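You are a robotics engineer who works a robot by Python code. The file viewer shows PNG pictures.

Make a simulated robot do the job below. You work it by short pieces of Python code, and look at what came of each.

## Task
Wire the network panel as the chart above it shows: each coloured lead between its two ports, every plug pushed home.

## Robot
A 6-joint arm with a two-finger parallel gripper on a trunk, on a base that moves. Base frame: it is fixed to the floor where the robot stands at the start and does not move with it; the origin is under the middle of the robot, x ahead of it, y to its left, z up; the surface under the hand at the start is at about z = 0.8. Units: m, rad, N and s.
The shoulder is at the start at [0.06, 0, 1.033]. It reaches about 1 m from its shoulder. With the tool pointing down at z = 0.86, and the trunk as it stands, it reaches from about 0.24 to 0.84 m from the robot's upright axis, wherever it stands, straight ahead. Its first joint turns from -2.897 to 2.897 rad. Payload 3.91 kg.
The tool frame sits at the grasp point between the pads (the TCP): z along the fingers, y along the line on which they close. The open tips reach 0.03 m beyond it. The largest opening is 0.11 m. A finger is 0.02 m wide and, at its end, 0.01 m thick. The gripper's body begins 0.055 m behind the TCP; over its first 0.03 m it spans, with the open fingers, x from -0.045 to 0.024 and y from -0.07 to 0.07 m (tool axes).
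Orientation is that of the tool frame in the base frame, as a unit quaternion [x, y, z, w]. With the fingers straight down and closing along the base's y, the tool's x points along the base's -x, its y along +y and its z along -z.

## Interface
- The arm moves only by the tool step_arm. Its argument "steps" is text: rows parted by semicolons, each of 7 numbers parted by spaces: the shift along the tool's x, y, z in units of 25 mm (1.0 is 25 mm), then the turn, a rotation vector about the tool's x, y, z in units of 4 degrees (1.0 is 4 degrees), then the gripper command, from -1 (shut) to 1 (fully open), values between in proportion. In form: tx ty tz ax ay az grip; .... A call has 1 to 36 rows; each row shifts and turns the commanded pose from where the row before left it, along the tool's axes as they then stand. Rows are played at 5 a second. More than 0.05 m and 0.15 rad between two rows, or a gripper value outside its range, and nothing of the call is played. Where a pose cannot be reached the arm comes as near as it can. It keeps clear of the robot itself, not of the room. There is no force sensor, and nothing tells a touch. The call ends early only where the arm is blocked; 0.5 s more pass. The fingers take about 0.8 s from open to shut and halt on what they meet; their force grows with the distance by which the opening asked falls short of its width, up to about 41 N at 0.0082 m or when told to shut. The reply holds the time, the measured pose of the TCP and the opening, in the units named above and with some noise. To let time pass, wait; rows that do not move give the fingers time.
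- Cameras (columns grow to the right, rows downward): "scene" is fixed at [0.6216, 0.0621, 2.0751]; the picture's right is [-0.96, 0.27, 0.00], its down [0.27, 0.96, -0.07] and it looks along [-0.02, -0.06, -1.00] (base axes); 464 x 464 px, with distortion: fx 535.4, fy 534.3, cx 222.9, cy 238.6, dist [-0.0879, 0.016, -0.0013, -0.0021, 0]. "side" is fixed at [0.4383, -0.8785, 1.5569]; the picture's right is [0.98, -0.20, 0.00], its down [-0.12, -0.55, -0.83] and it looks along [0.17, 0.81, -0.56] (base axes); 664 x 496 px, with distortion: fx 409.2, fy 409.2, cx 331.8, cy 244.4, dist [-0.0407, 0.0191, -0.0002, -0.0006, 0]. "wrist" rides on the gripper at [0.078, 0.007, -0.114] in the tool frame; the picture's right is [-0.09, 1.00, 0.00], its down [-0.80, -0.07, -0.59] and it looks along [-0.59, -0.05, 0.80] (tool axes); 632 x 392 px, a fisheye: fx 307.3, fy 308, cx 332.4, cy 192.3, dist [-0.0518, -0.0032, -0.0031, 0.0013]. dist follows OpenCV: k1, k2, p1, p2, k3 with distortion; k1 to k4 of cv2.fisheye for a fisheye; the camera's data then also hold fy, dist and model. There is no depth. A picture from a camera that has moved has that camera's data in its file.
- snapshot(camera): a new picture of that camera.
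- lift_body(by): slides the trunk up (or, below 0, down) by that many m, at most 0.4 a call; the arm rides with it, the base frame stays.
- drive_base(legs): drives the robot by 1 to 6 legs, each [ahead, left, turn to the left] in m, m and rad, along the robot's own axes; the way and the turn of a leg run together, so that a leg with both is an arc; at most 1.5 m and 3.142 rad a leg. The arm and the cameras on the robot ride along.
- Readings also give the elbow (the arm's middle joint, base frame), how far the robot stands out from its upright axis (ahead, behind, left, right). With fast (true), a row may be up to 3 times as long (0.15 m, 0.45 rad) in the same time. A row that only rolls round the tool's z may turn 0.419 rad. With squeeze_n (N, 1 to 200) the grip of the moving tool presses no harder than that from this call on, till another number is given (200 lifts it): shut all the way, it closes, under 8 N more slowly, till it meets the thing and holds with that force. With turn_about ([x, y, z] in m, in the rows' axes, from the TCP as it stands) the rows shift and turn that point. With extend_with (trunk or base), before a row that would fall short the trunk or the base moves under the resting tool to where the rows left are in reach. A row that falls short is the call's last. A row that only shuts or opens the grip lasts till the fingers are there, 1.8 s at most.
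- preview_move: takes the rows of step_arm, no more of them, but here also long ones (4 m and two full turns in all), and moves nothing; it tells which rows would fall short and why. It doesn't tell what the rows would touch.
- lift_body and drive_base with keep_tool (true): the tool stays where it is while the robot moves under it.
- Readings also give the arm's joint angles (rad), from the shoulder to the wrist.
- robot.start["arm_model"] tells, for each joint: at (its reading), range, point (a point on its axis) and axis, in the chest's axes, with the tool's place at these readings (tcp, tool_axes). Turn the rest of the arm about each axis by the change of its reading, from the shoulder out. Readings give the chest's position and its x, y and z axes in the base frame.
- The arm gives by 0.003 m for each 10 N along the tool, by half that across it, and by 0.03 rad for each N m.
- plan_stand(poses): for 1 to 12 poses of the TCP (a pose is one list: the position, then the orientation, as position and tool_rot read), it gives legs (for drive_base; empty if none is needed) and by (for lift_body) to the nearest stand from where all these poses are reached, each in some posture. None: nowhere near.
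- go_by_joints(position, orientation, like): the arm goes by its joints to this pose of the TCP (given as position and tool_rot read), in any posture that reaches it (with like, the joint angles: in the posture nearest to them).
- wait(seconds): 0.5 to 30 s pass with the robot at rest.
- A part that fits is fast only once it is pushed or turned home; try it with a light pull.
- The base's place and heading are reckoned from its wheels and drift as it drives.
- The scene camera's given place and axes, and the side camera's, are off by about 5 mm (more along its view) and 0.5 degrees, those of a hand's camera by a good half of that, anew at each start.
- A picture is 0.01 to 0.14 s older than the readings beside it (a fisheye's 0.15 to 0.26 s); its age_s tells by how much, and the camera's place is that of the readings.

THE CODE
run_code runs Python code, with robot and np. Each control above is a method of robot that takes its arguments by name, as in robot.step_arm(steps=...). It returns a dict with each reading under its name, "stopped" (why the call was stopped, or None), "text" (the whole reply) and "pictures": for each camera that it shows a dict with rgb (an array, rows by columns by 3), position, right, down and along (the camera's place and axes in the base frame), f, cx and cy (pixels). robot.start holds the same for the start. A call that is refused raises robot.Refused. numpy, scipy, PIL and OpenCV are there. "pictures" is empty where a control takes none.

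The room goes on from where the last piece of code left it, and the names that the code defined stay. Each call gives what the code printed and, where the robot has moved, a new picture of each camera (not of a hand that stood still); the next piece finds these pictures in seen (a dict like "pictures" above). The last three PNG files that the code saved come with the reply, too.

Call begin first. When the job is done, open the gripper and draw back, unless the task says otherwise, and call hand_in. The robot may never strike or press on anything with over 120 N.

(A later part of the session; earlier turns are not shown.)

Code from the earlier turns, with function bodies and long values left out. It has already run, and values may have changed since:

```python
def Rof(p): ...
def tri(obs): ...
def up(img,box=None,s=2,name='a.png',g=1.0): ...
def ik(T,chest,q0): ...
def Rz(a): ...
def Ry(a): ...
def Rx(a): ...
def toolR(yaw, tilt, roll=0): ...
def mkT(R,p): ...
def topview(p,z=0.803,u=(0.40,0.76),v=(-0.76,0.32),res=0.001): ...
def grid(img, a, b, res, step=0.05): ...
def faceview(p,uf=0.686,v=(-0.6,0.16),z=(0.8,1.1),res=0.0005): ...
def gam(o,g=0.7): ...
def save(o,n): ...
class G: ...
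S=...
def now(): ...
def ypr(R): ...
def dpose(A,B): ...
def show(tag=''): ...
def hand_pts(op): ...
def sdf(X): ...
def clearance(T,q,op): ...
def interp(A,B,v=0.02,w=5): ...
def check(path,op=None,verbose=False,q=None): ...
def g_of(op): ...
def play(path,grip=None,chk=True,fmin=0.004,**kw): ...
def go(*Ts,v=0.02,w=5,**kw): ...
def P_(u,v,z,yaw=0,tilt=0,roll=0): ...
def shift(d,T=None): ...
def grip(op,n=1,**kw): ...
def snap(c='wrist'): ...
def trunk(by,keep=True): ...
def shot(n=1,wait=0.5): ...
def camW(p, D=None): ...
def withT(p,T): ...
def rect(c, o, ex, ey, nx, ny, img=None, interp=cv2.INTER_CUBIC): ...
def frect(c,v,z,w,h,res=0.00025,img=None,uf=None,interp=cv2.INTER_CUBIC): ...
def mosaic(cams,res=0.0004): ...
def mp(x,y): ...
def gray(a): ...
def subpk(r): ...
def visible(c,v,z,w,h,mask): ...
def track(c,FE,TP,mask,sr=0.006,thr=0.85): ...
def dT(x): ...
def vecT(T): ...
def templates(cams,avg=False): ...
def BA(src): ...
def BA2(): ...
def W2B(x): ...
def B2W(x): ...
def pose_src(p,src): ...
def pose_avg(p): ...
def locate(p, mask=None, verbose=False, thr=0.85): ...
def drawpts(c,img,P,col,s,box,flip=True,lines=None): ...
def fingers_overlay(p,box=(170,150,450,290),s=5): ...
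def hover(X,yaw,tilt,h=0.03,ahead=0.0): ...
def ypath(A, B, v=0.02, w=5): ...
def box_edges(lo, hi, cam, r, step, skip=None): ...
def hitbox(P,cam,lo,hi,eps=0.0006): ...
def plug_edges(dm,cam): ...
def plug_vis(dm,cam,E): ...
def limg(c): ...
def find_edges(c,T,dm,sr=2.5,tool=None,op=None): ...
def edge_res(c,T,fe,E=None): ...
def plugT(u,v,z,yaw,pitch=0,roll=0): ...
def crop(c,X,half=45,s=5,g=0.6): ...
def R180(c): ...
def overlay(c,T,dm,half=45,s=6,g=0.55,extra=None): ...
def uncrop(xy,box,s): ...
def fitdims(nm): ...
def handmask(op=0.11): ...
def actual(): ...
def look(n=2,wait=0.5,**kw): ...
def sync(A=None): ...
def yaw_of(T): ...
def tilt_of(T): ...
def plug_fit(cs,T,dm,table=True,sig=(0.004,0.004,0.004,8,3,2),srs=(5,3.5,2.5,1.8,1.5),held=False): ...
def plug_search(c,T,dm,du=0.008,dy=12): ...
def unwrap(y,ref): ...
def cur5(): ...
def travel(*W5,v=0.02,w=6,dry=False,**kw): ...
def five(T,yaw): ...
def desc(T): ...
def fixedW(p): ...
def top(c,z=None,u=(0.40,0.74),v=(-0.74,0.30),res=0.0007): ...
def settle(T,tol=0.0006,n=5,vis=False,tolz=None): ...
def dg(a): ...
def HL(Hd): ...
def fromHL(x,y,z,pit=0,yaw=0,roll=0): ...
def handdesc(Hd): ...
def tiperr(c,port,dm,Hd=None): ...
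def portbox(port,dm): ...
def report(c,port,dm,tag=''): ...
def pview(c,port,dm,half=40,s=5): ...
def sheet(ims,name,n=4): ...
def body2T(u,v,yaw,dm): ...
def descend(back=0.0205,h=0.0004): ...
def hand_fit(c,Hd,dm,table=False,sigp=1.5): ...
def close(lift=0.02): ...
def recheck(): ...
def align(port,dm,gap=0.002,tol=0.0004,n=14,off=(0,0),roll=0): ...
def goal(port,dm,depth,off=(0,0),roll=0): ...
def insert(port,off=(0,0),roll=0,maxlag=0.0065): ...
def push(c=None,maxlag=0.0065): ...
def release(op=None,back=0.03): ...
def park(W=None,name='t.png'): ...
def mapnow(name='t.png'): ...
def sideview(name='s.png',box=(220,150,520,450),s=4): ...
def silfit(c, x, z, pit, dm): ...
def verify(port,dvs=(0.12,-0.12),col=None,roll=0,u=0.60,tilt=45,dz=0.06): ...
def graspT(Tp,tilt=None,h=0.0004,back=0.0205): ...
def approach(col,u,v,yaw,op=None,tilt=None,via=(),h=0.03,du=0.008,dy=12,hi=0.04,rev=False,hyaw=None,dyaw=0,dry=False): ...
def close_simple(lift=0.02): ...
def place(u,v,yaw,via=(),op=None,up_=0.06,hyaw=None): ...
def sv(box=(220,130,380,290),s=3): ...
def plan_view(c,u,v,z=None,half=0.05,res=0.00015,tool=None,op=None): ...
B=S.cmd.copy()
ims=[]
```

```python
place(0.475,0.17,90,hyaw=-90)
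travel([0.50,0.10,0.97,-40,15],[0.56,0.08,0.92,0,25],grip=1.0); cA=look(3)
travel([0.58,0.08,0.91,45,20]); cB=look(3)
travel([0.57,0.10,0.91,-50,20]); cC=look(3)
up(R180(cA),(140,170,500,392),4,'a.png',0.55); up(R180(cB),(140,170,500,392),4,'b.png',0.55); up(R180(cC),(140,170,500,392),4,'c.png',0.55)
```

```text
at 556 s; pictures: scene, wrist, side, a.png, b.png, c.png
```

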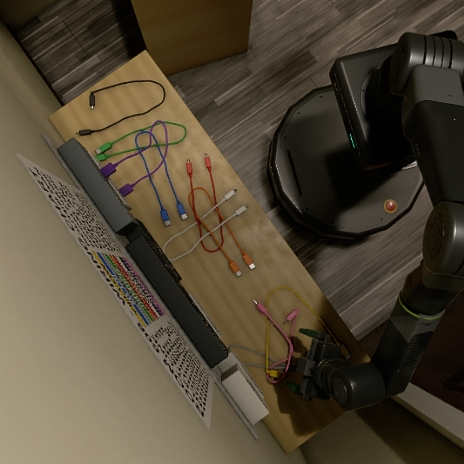

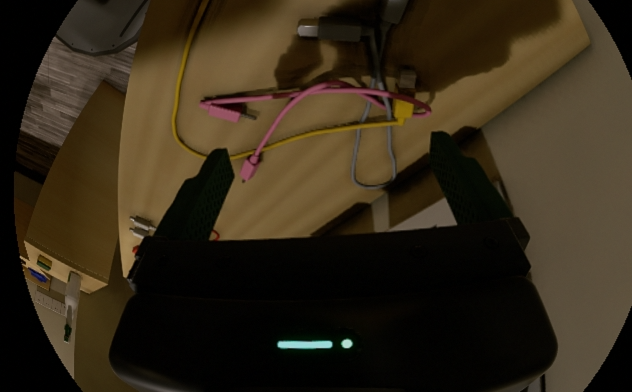

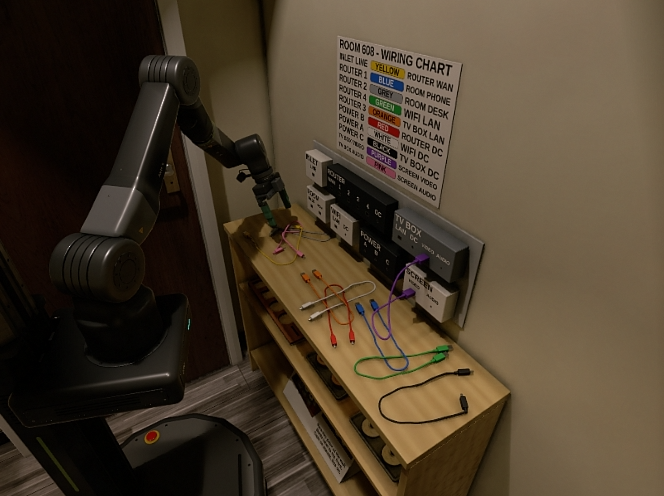

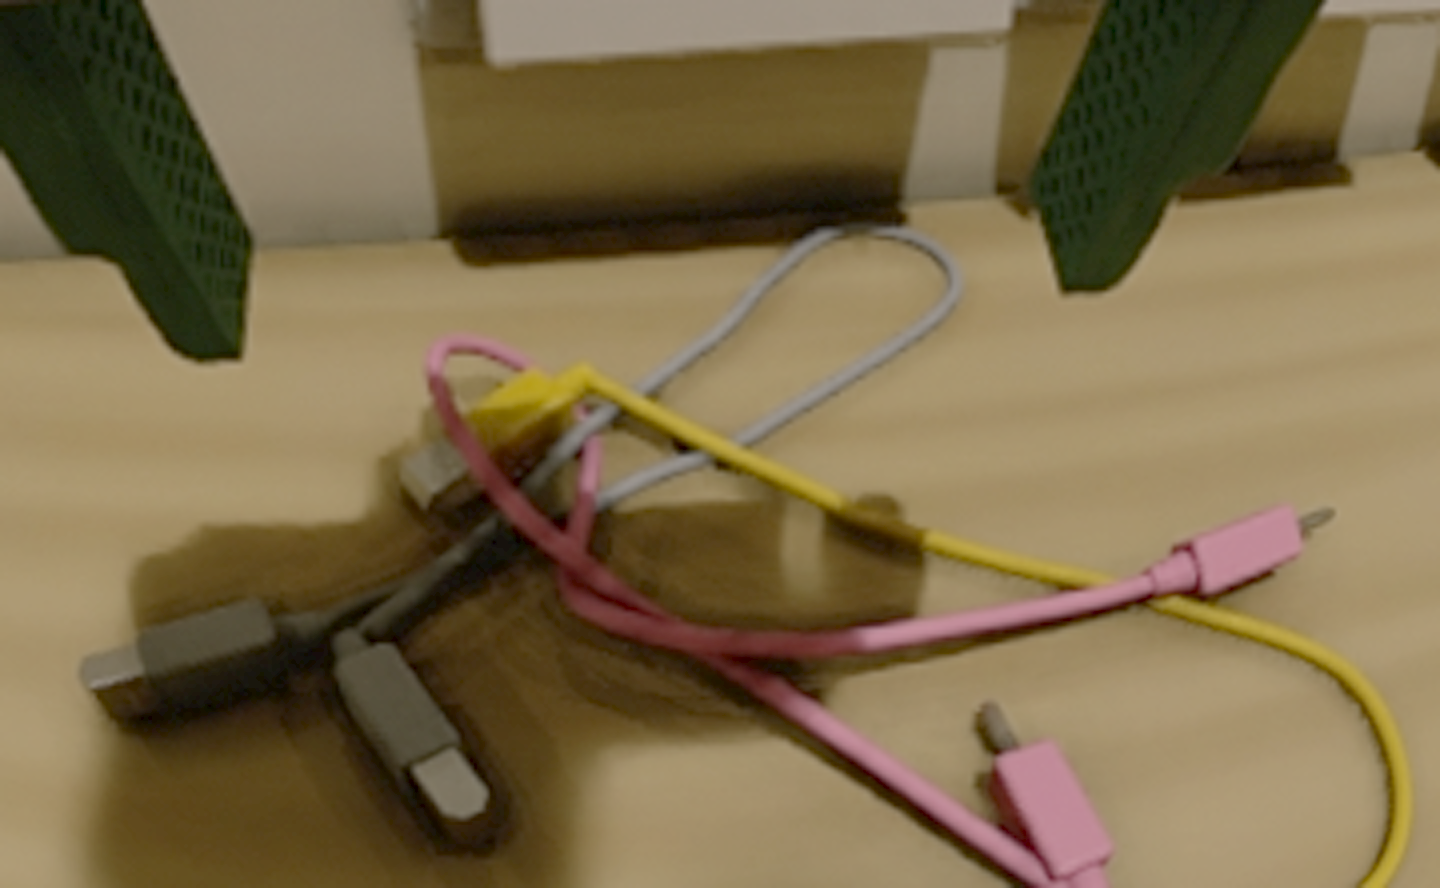

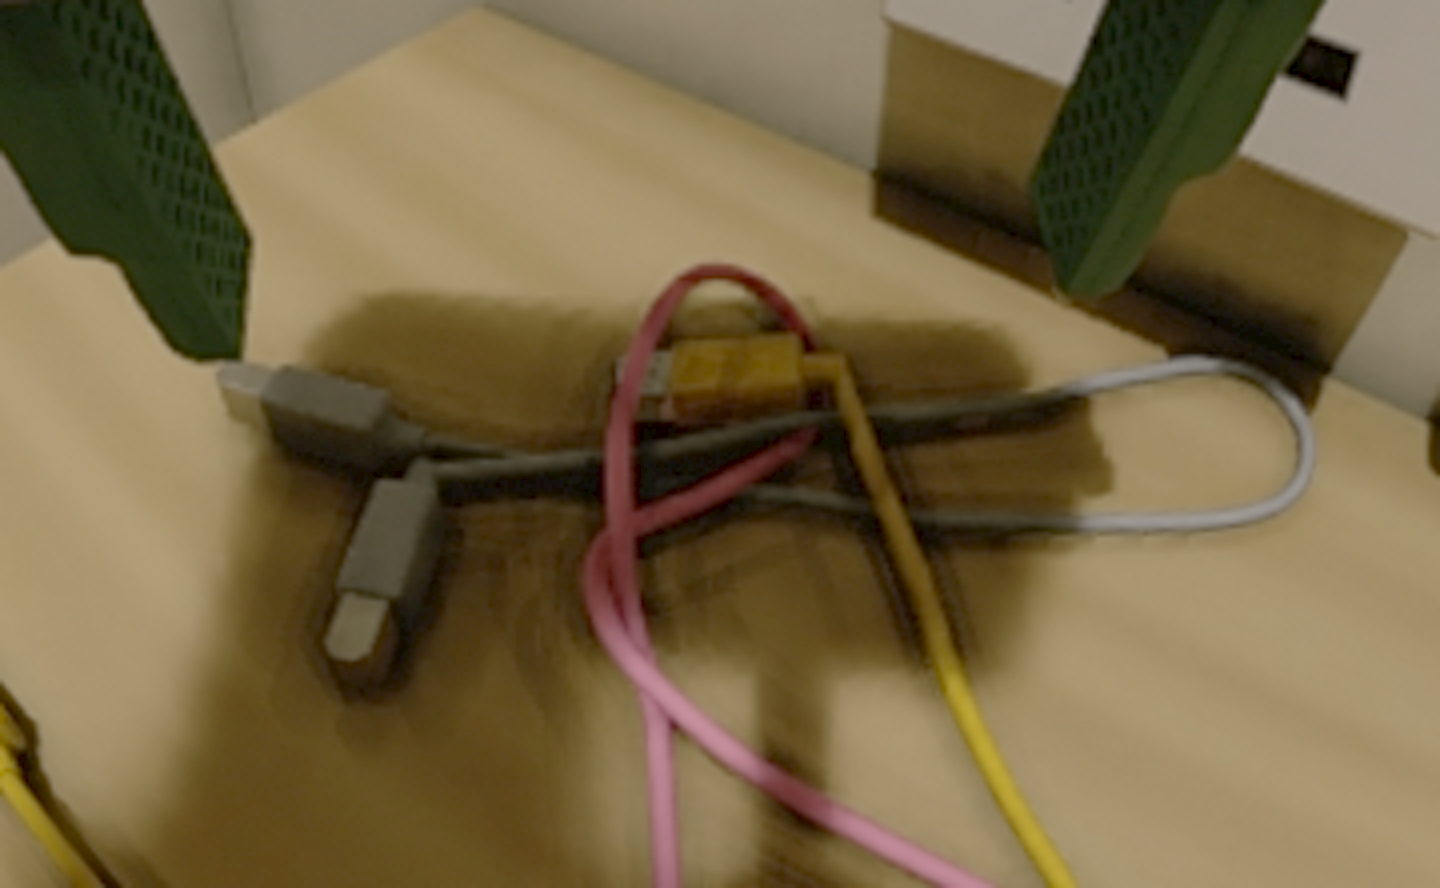

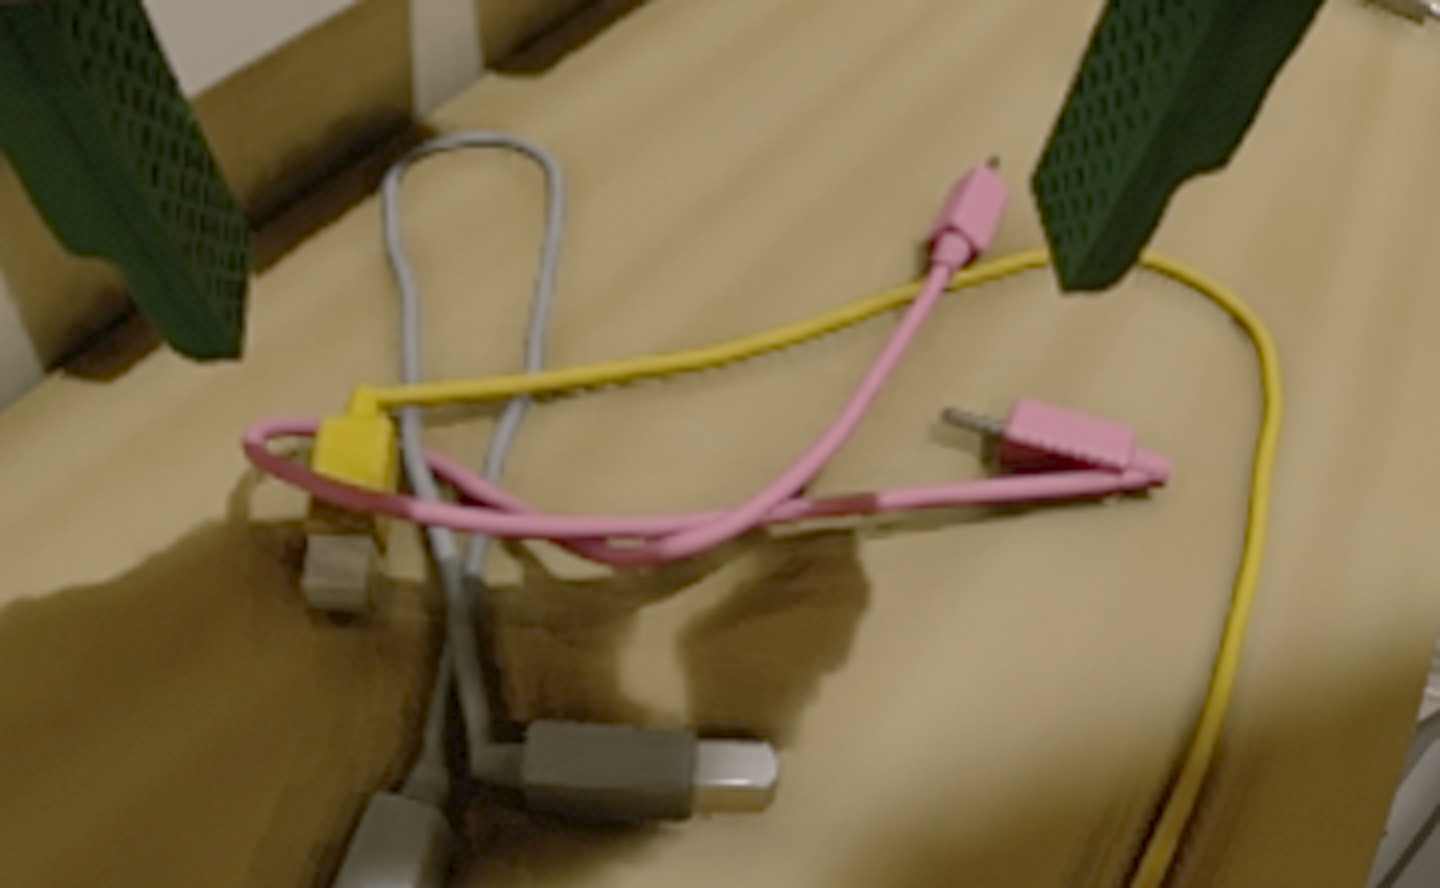

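```python
bx=(140,170,500,392)
def t3(a,b,c_):
    obs=[(c,uncrop(p,bx,4)) for c,p in zip((cA,cB,cC),(a,b,c_)) if p is not None]; X,e=tri(obs); return X.round(4),(e*1e3).round(1)
print('Pb tip',t3((1333,513),None,(995,157)),'Pb rear',t3((1185,570),None,(958,243)))
print('Pa tip',t3((988,705),None,(943,413)),'Pa rear',t3((1080,868),None,(1135,455)))
print('bend top',t3((445,345),(715,270),(252,435)))
print('Y1 tip',t3((410,485),(622,385),(338,595)),'Y1 rear',t3((585,375),(835,365),(365,393)))
print('G1 tip',t3((470,820),(350,665),(778,775)),'G1 kink',t3((350,635),(428,470),(483,765)))
print('G2 tip',t3((92,685),(228,390),None))
print('twist',t3((600,610),(592,580),(640,555)))
park()
```

```text
Pb tip (array([ 0.5785, -0.0628,  0.8088]), array([0.5, 0.5])) Pb rear (array([ 0.5712, -0.0205,  0.8124]), array([0.6, 0.6]))
Pa tip (array([0.5531, 0.0251, 0.8071]), array([0.4, 0.4])) Pa rear (array([0.5127, 0.0208, 0.8128]), array([0., 0.]))
bend top (array([0.6476, 0.1204, 0.8261]), array([1. , 0.7, 1.5]))
Y1 tip (array([0.6244, 0.1282, 0.8053]), array([2.2, 1.4, 1. ])) Y1 rear (array([0.65  , 0.0912, 0.8131]), array([0.9, 0.3, 0.7]))
G1 tip (array([0.5391, 0.1143, 0.8097]), array([1.3, 0.9, 0.7])) G1 kink (array([0.5801, 0.1384, 0.8083]), array([1. , 0.7, 1.3]))
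G2 tip (array([0.5671, 0.19  , 0.806 ]), array([1.1, 1.1]))
twist (array([0.5796, 0.0922, 0.8156]), array([0.6, 1. , 1.2]))
at 561 s; pictures: scene, wrist, side, t.png
```

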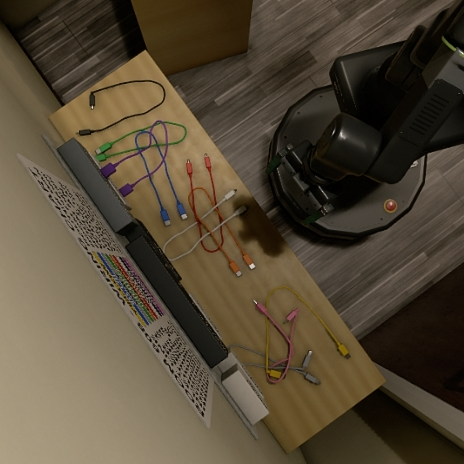

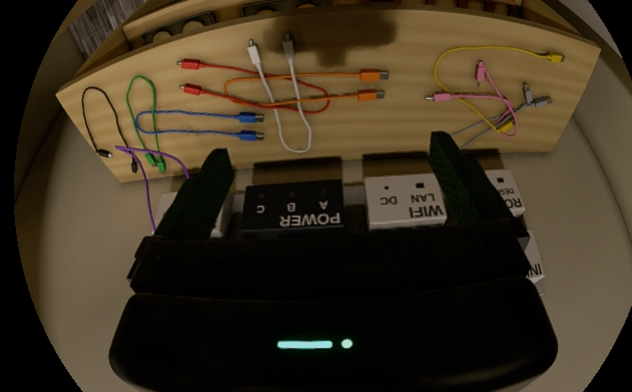

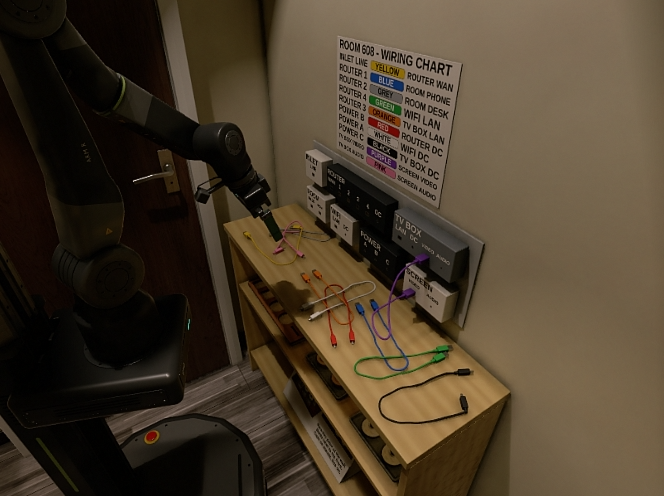

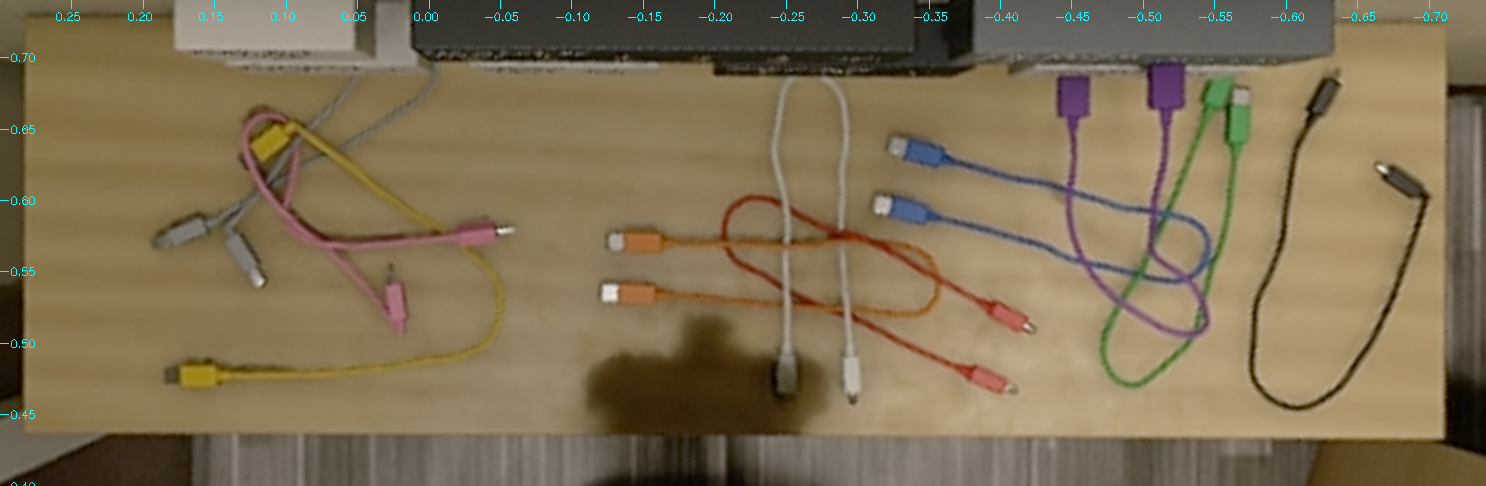

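```python
approach('pink',0.575,-0.036,-80,op=0.022,tilt=8,rev=True,via=[[0.50,-0.1,1.0,60,12]])
sheet(S.ims,'a.png')
descend(back=0.0185,h=0.005); close_simple(0.03); sheet(S.ims,'a.png',4)
ims=[]
travel([0.53,-0.005,0.885,65,8],[0.49,0.05,0.885,25,8],v=0.008,w=4); ims.append(sv((220,190,340,290),5))
place(0.458,0.08,-170,hyaw=10,op=0.022)
travel([0.53,0.06,0.94,0,20],grip=1.0); c=look(3); up(R180(c),(140,170,500,392),4,'b.png',0.55)
park()
```

```text
found [ 0.5769 -0.0468  0.8068] ypr [-86.5   0.   -1.5] q 19
low [ 0.5768 -0.0475  0.8078] ypr [-84.4   0.  -12.8] q 56
at grasp, err mm [ 0.02 -0.31 -0.17]
pre [ 0.5769 -0.0478  0.8081] ypr [-82.2   0.  -17.6] q 29
opening 0.0153
opening 0.0153
at 592 s; pictures: scene, wrist, side, a.png, b.png, t.png
```

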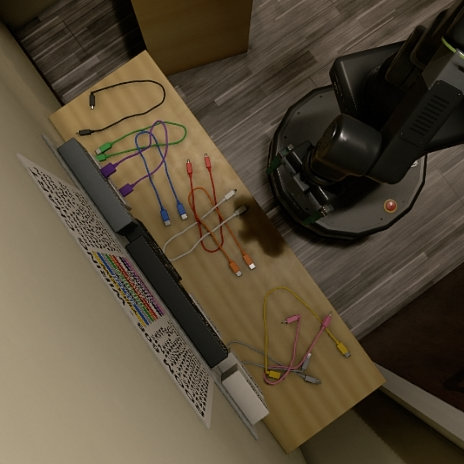

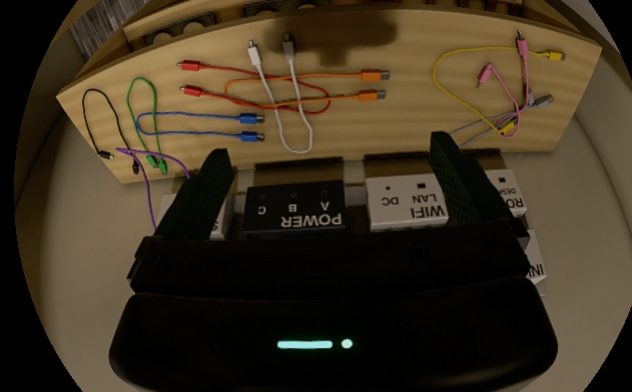

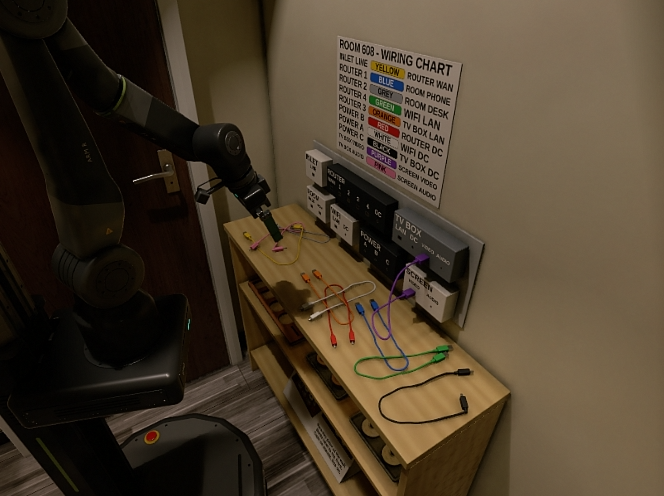

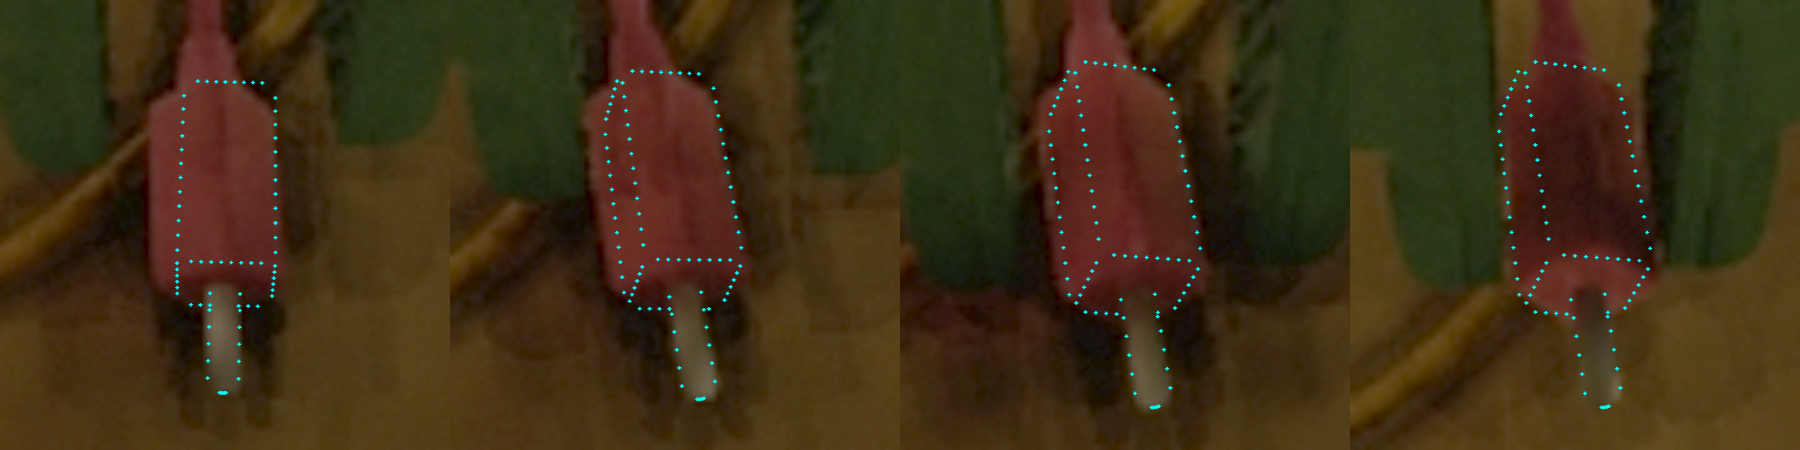

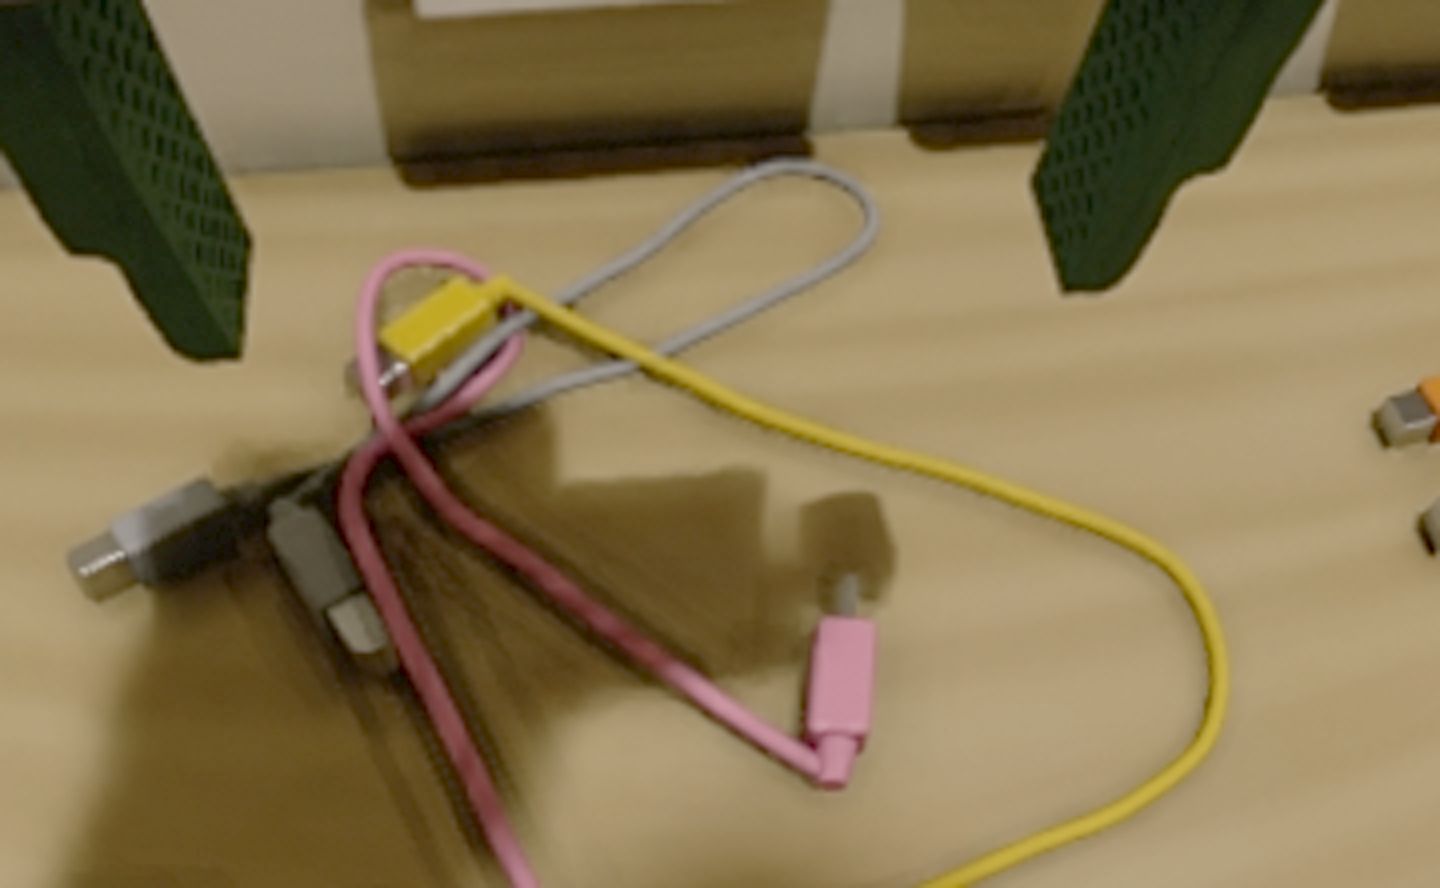

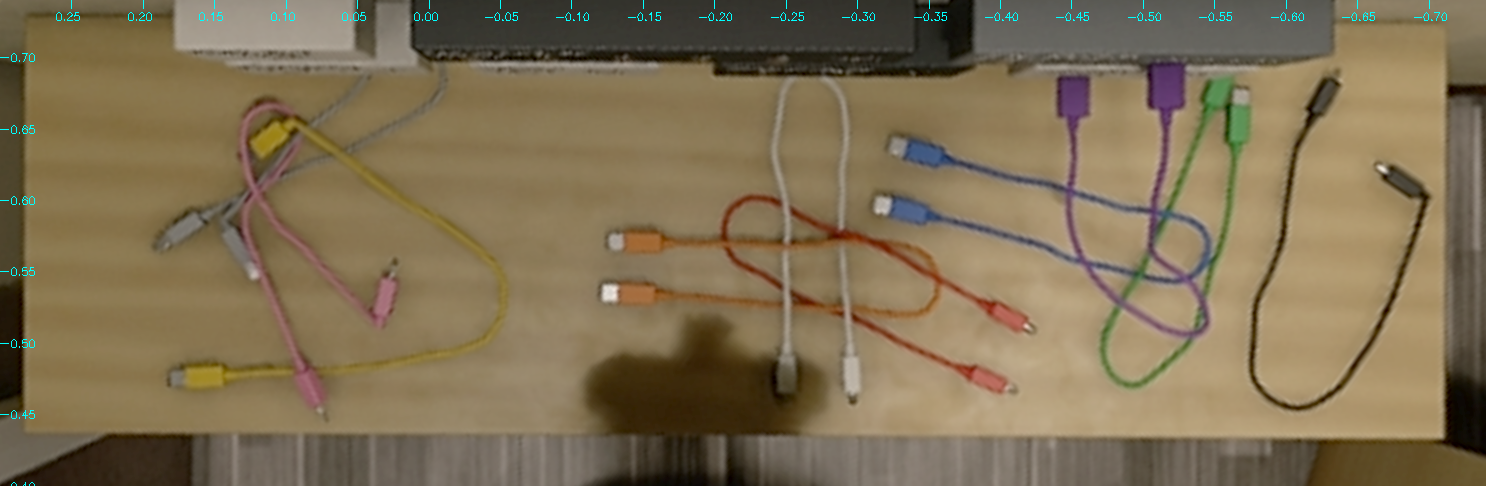

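```python
approach('pink',0.533,0.030,-14,op=0.020,tilt=15)
descend(back=0.014); close_simple(0.03); sheet(S.ims,'a.png',4)
ims=[]
travel([0.57,0.08,0.92,-10,15],[0.61,0.15,0.98,0,20],v=0.008,w=4); ims.append(sv((230,160,360,290),4))
travel([0.655,0.19,1.04,0,30],v=0.008,w=4); ims.append(sv((230,160,360,290),4))
travel([0.665,0.19,1.11,0,30],v=0.008,w=4); ims.append(sv((230,160,360,290),4))
sheet(ims,'b.png',3)
```

```text
found [0.543  0.0243 0.8071] ypr [-14.4   0.    4.1] q 50
low [0.5429 0.0246 0.8072] ypr [-14.4  -0.2   5.8] q 71
at grasp, err mm [ 0.13 -0.76  0.12]
pre [0.5424 0.0249 0.8073] ypr [-13.9   0.    6.6] q 47
opening 0.0107
opening 0.0107
at 617 s; pictures: scene, wrist, side, a.png, b.png
```

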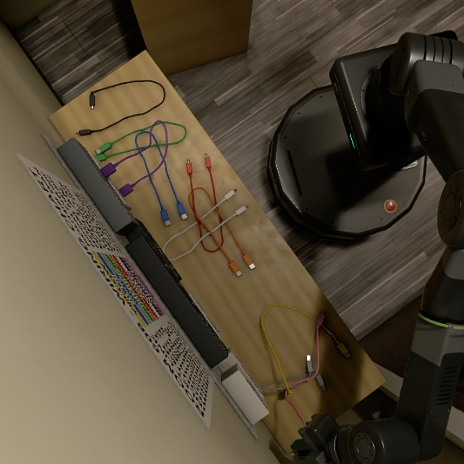

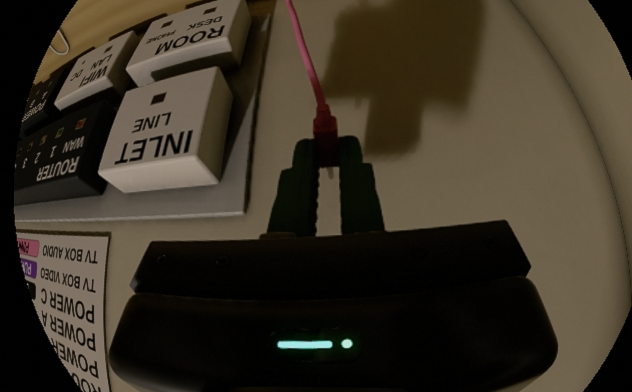

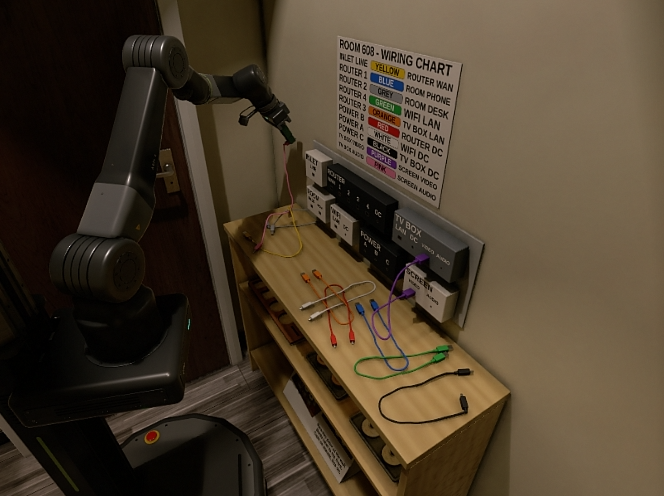

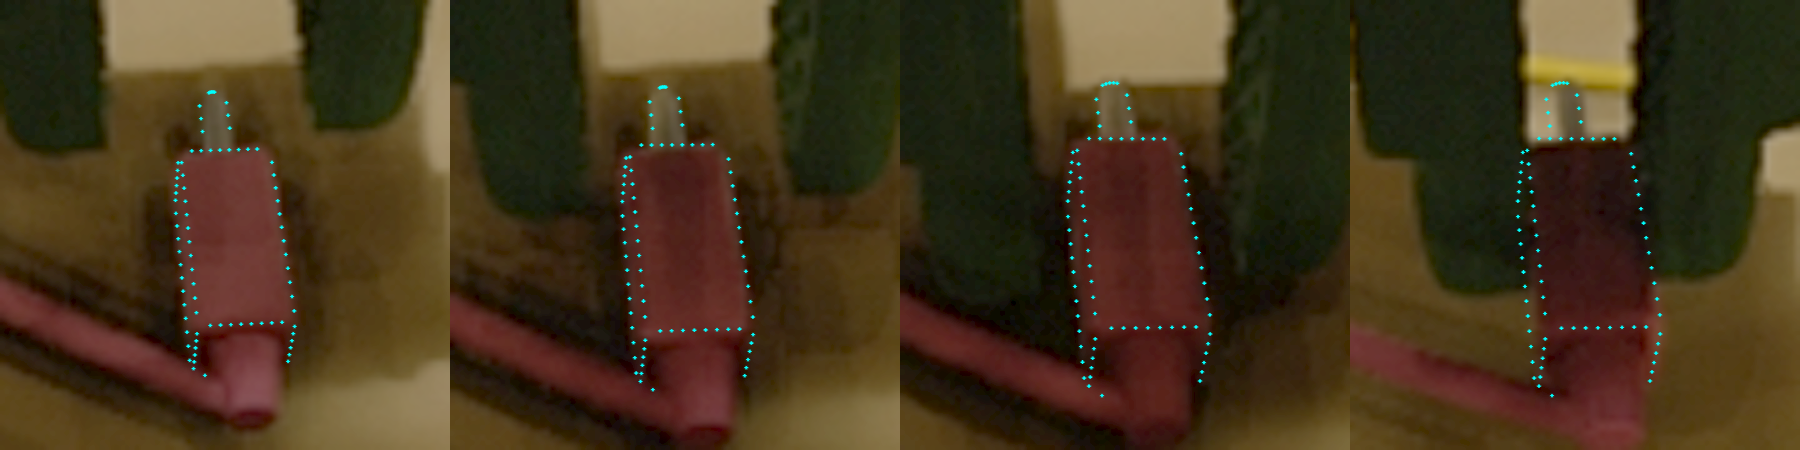

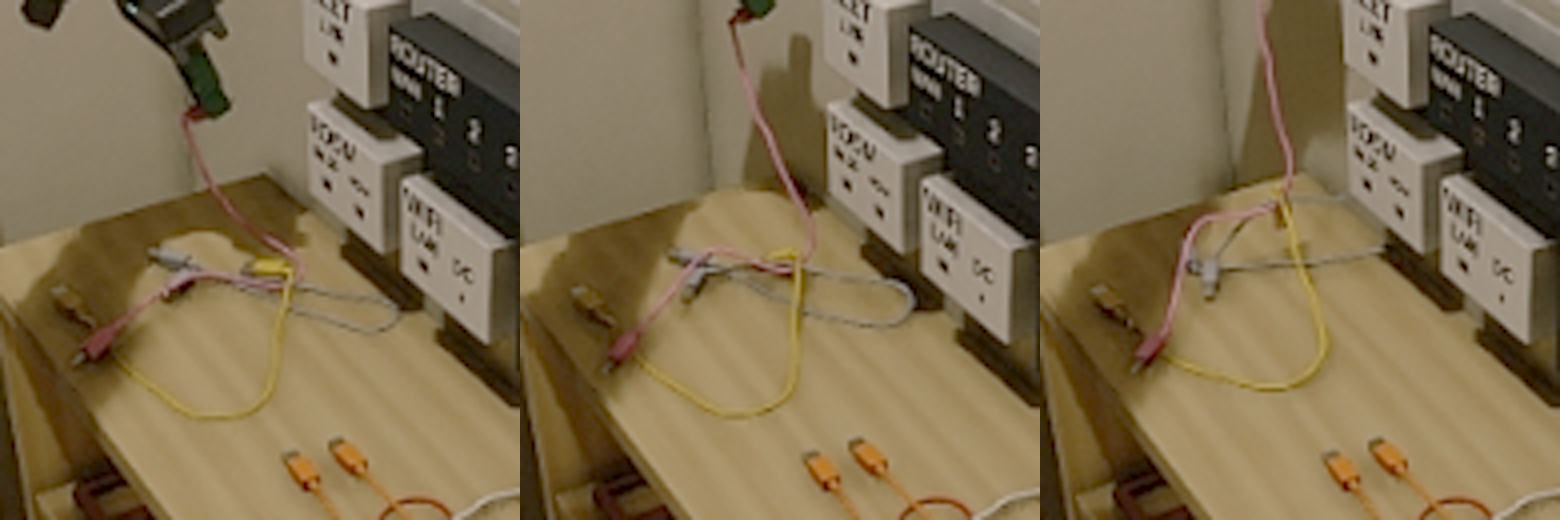

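```python
ims=[]
for w_ in ([0.65,0.19,1.16,0,25],[0.63,0.18,1.21,0,20],[0.62,0.17,1.26,0,20],[0.62,0.17,1.31,0,20]):
    travel(w_,v=0.01,w=4); robot.wait(seconds=0.6); ims.append(sv((230,140,350,280),4))
sheet(ims,'b.png',4)
```

```text
at 627 s; pictures: scene, wrist, side, b.png
```

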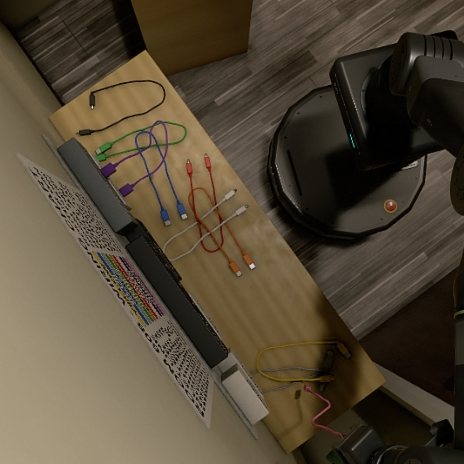

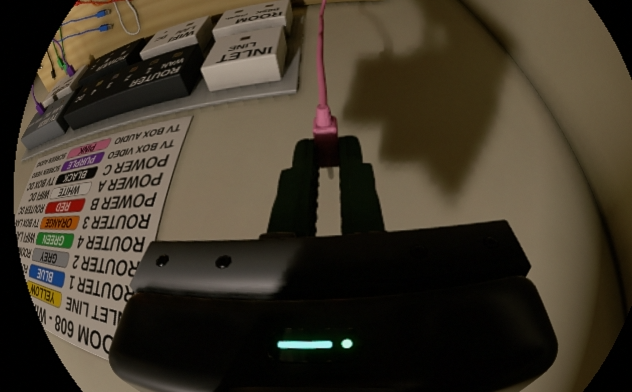

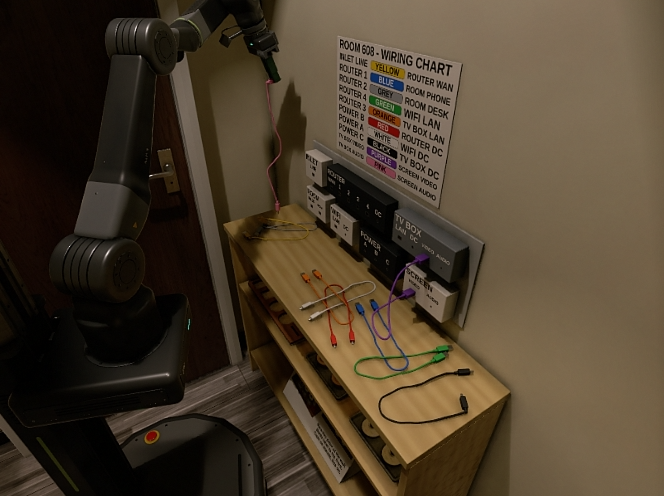

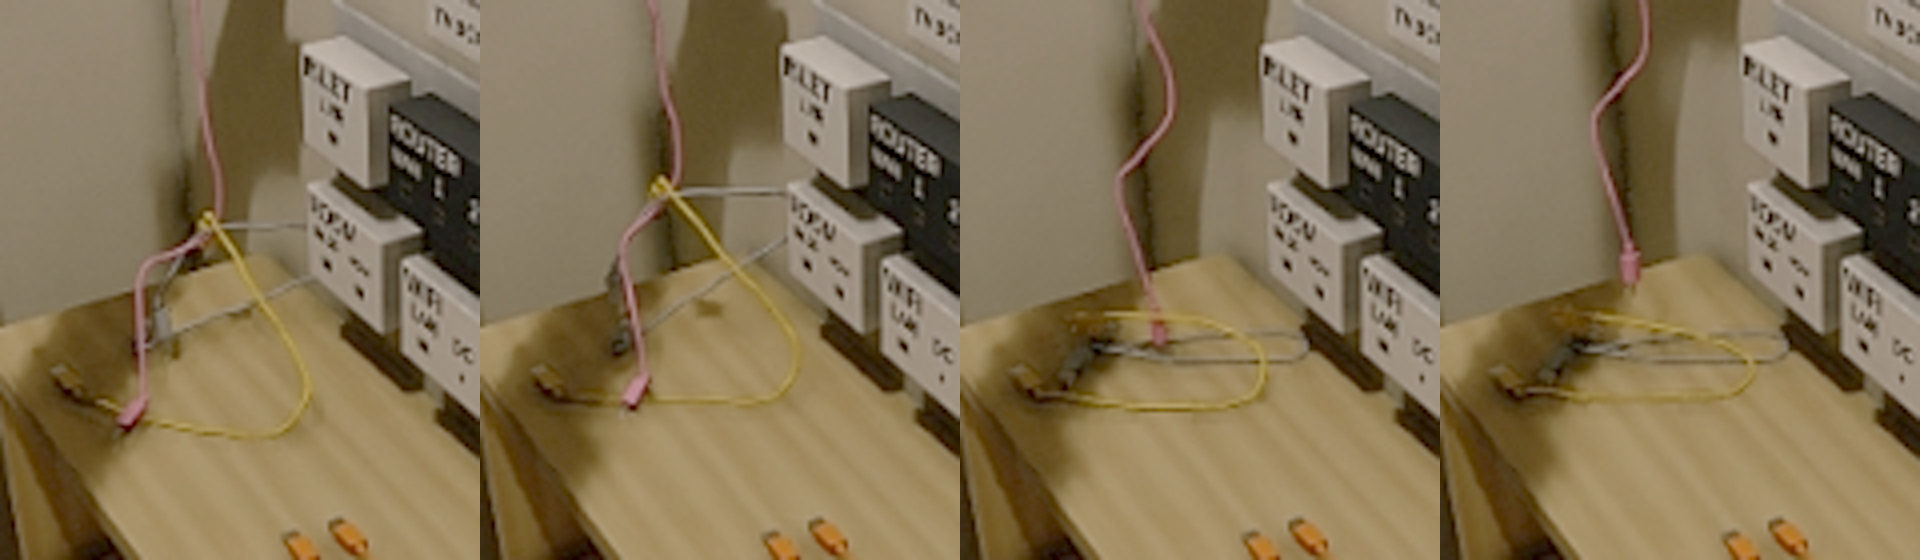

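```python
W=[[0.50,0.05,1.34,0,20],[0.46,-0.3,1.34,0,20],[0.46,-0.62,1.33,0,25],[0.52,-0.645,1.31,0,30],[0.665,-0.645,1.29,0,40]]
travel(*W,dry=True); travel(*W,v=0.015,w=4); S.r=robot.wait(seconds=3)
sideview('b.png',(380,200,560,440),4)
```

```text
check: clear(finger,body,arm) [0.0331 0.0609 0.1   ] ikerr 0.0000 maxjump 0.09 min wrist 1.18 q_end [ 0.25  0.74  0.    0.65  0.41  1.18 -0.65]
at 648 s; pictures: scene, wrist, side, b.png
```

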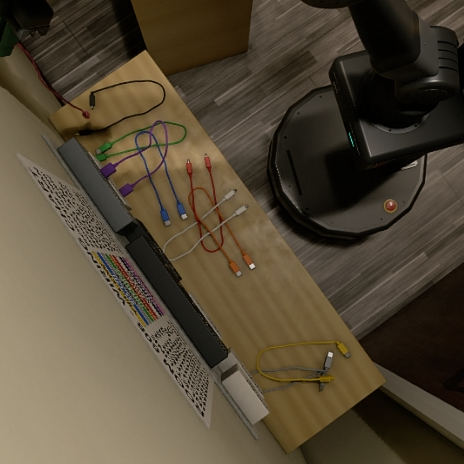

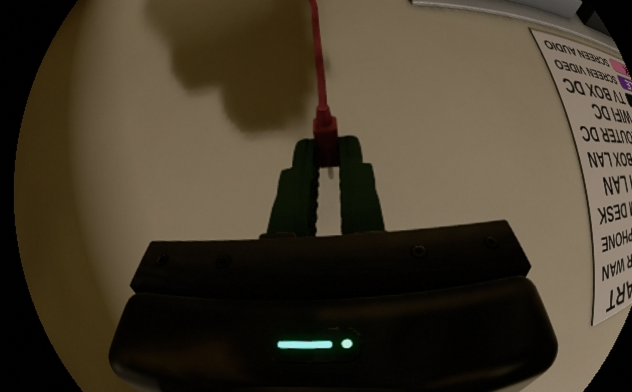

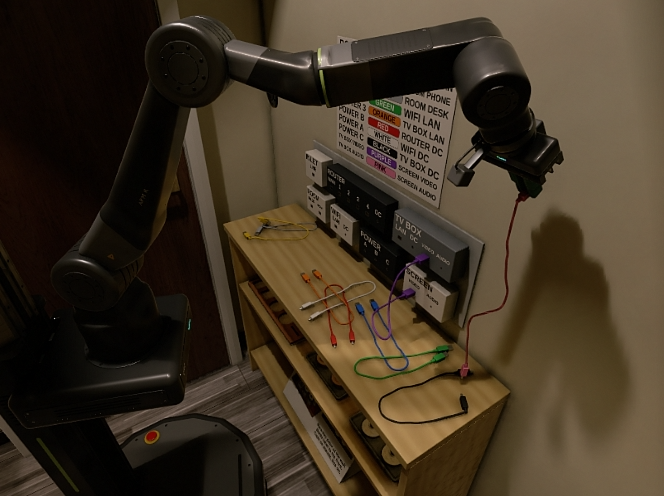

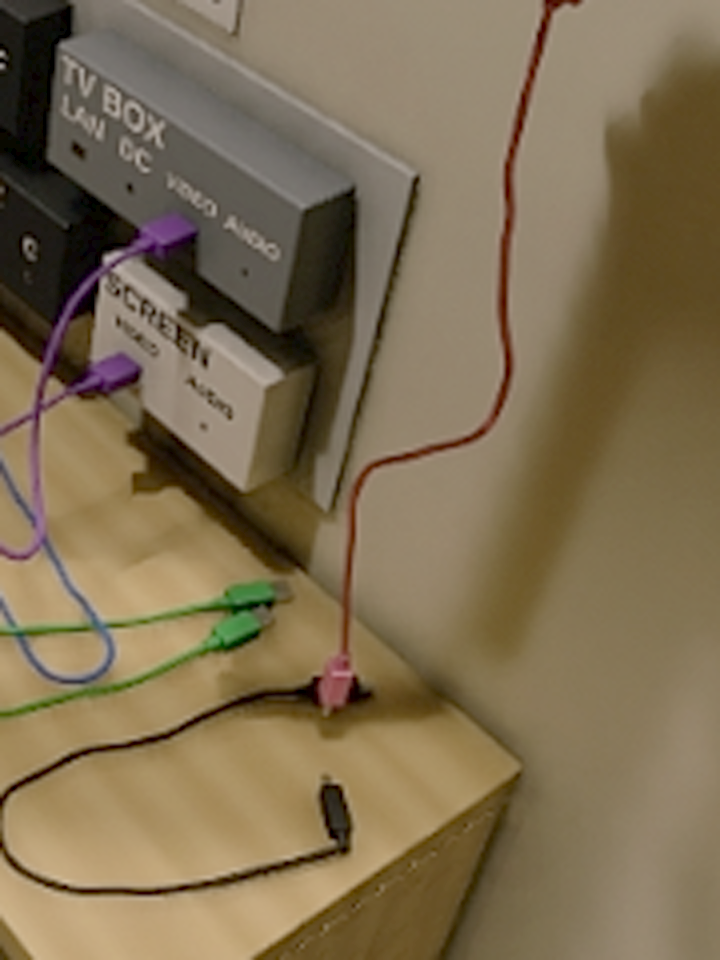

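```python
X,e=tri([(fixedW(seen['scene']),(85,114)),(fixedW(seen['side']),(464,372))]); print(X,e)
ims=[]
travel([0.67,-0.64,1.268,0,40],v=0.006); robot.wait(seconds=1)
travel([0.655,-0.64,1.245,0,40],[0.60,-0.635,1.23,0,38],[0.56,-0.635,1.195,0,35],v=0.007,w=4); ims.append(sv((360,240,540,470),3))
travel([0.545,-0.635,1.13,0,30],[0.54,-0.64,1.03,0,25],v=0.008); ims.append(sv((360,240,540,470),3))
travel([0.57,-0.65,0.94,0,15],[0.61,-0.66,0.885,0,15],v=0.008); ims.append(sv((360,240,540,470),3))
sheet(ims,'b.png')
```

```text
[ 0.6469 -0.6474  0.8448] [0.0019 0.0019]
at 665 s; pictures: scene, wrist, side, b.png
```

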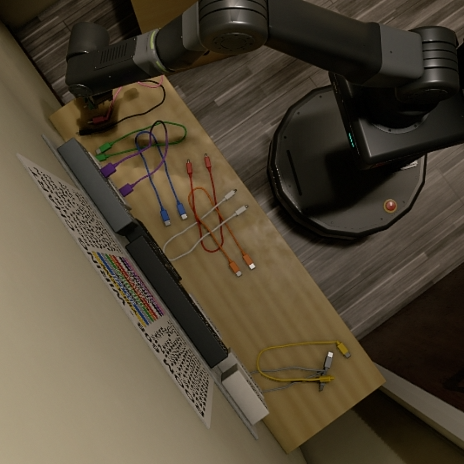

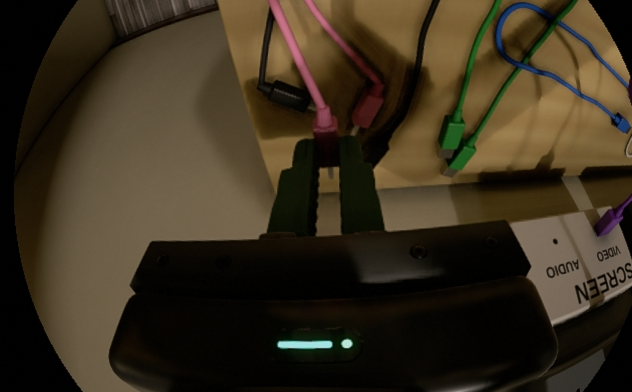

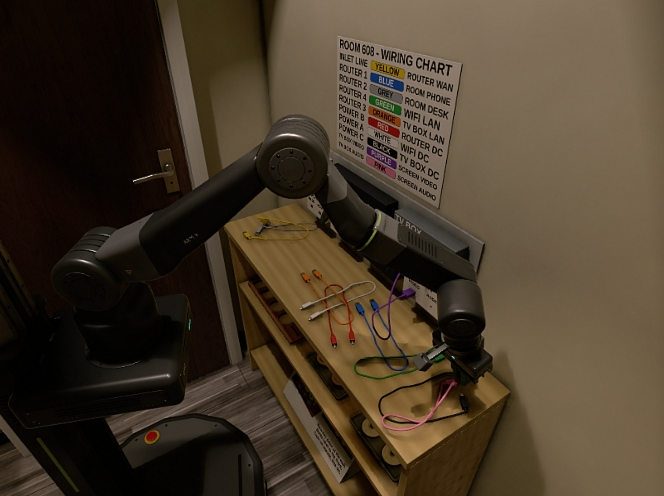

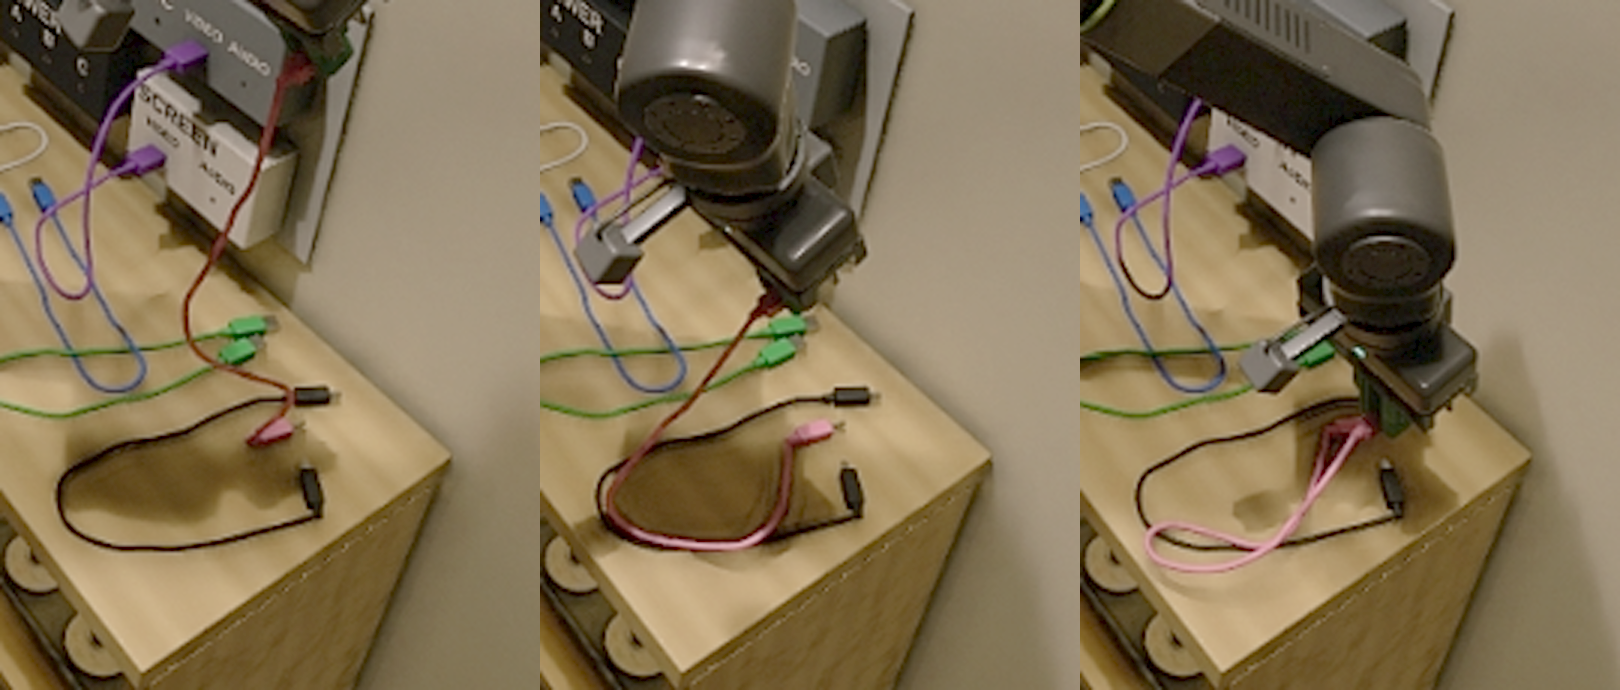

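```python
place(0.688,-0.675,0,op=0.021)
travel([0.58,-0.65,1.0,0,25],[0.44,-0.58,1.12,0,20],[0.44,-0.1,1.12,0,20],grip=1.0)
trunk(-0.15); sync()
travel([0.55,0.14,0.92,0,20]); cA=look(3); travel([0.56,0.14,0.91,50,20]); cB=look(3); travel([0.55,0.14,0.92,-50,15]); cC=look(3)
up(R180(cA),bx,4,'a.png',0.55); up(R180(cC),bx,4,'c.png',0.55)
park()
```

```text
trunk t=685 p [ 0.4397 -0.0966  1.1175] err mm [-0.3  3.4 -2.5] deg [-0.28 -0.18 -0.09] open 0.1098 q [-0.98  0.08  0.    1.61 -0.23  1.18  0.69] chest z 0.9548
at 703 s; pictures: scene, wrist, side, a.png, c.png, t.png
```

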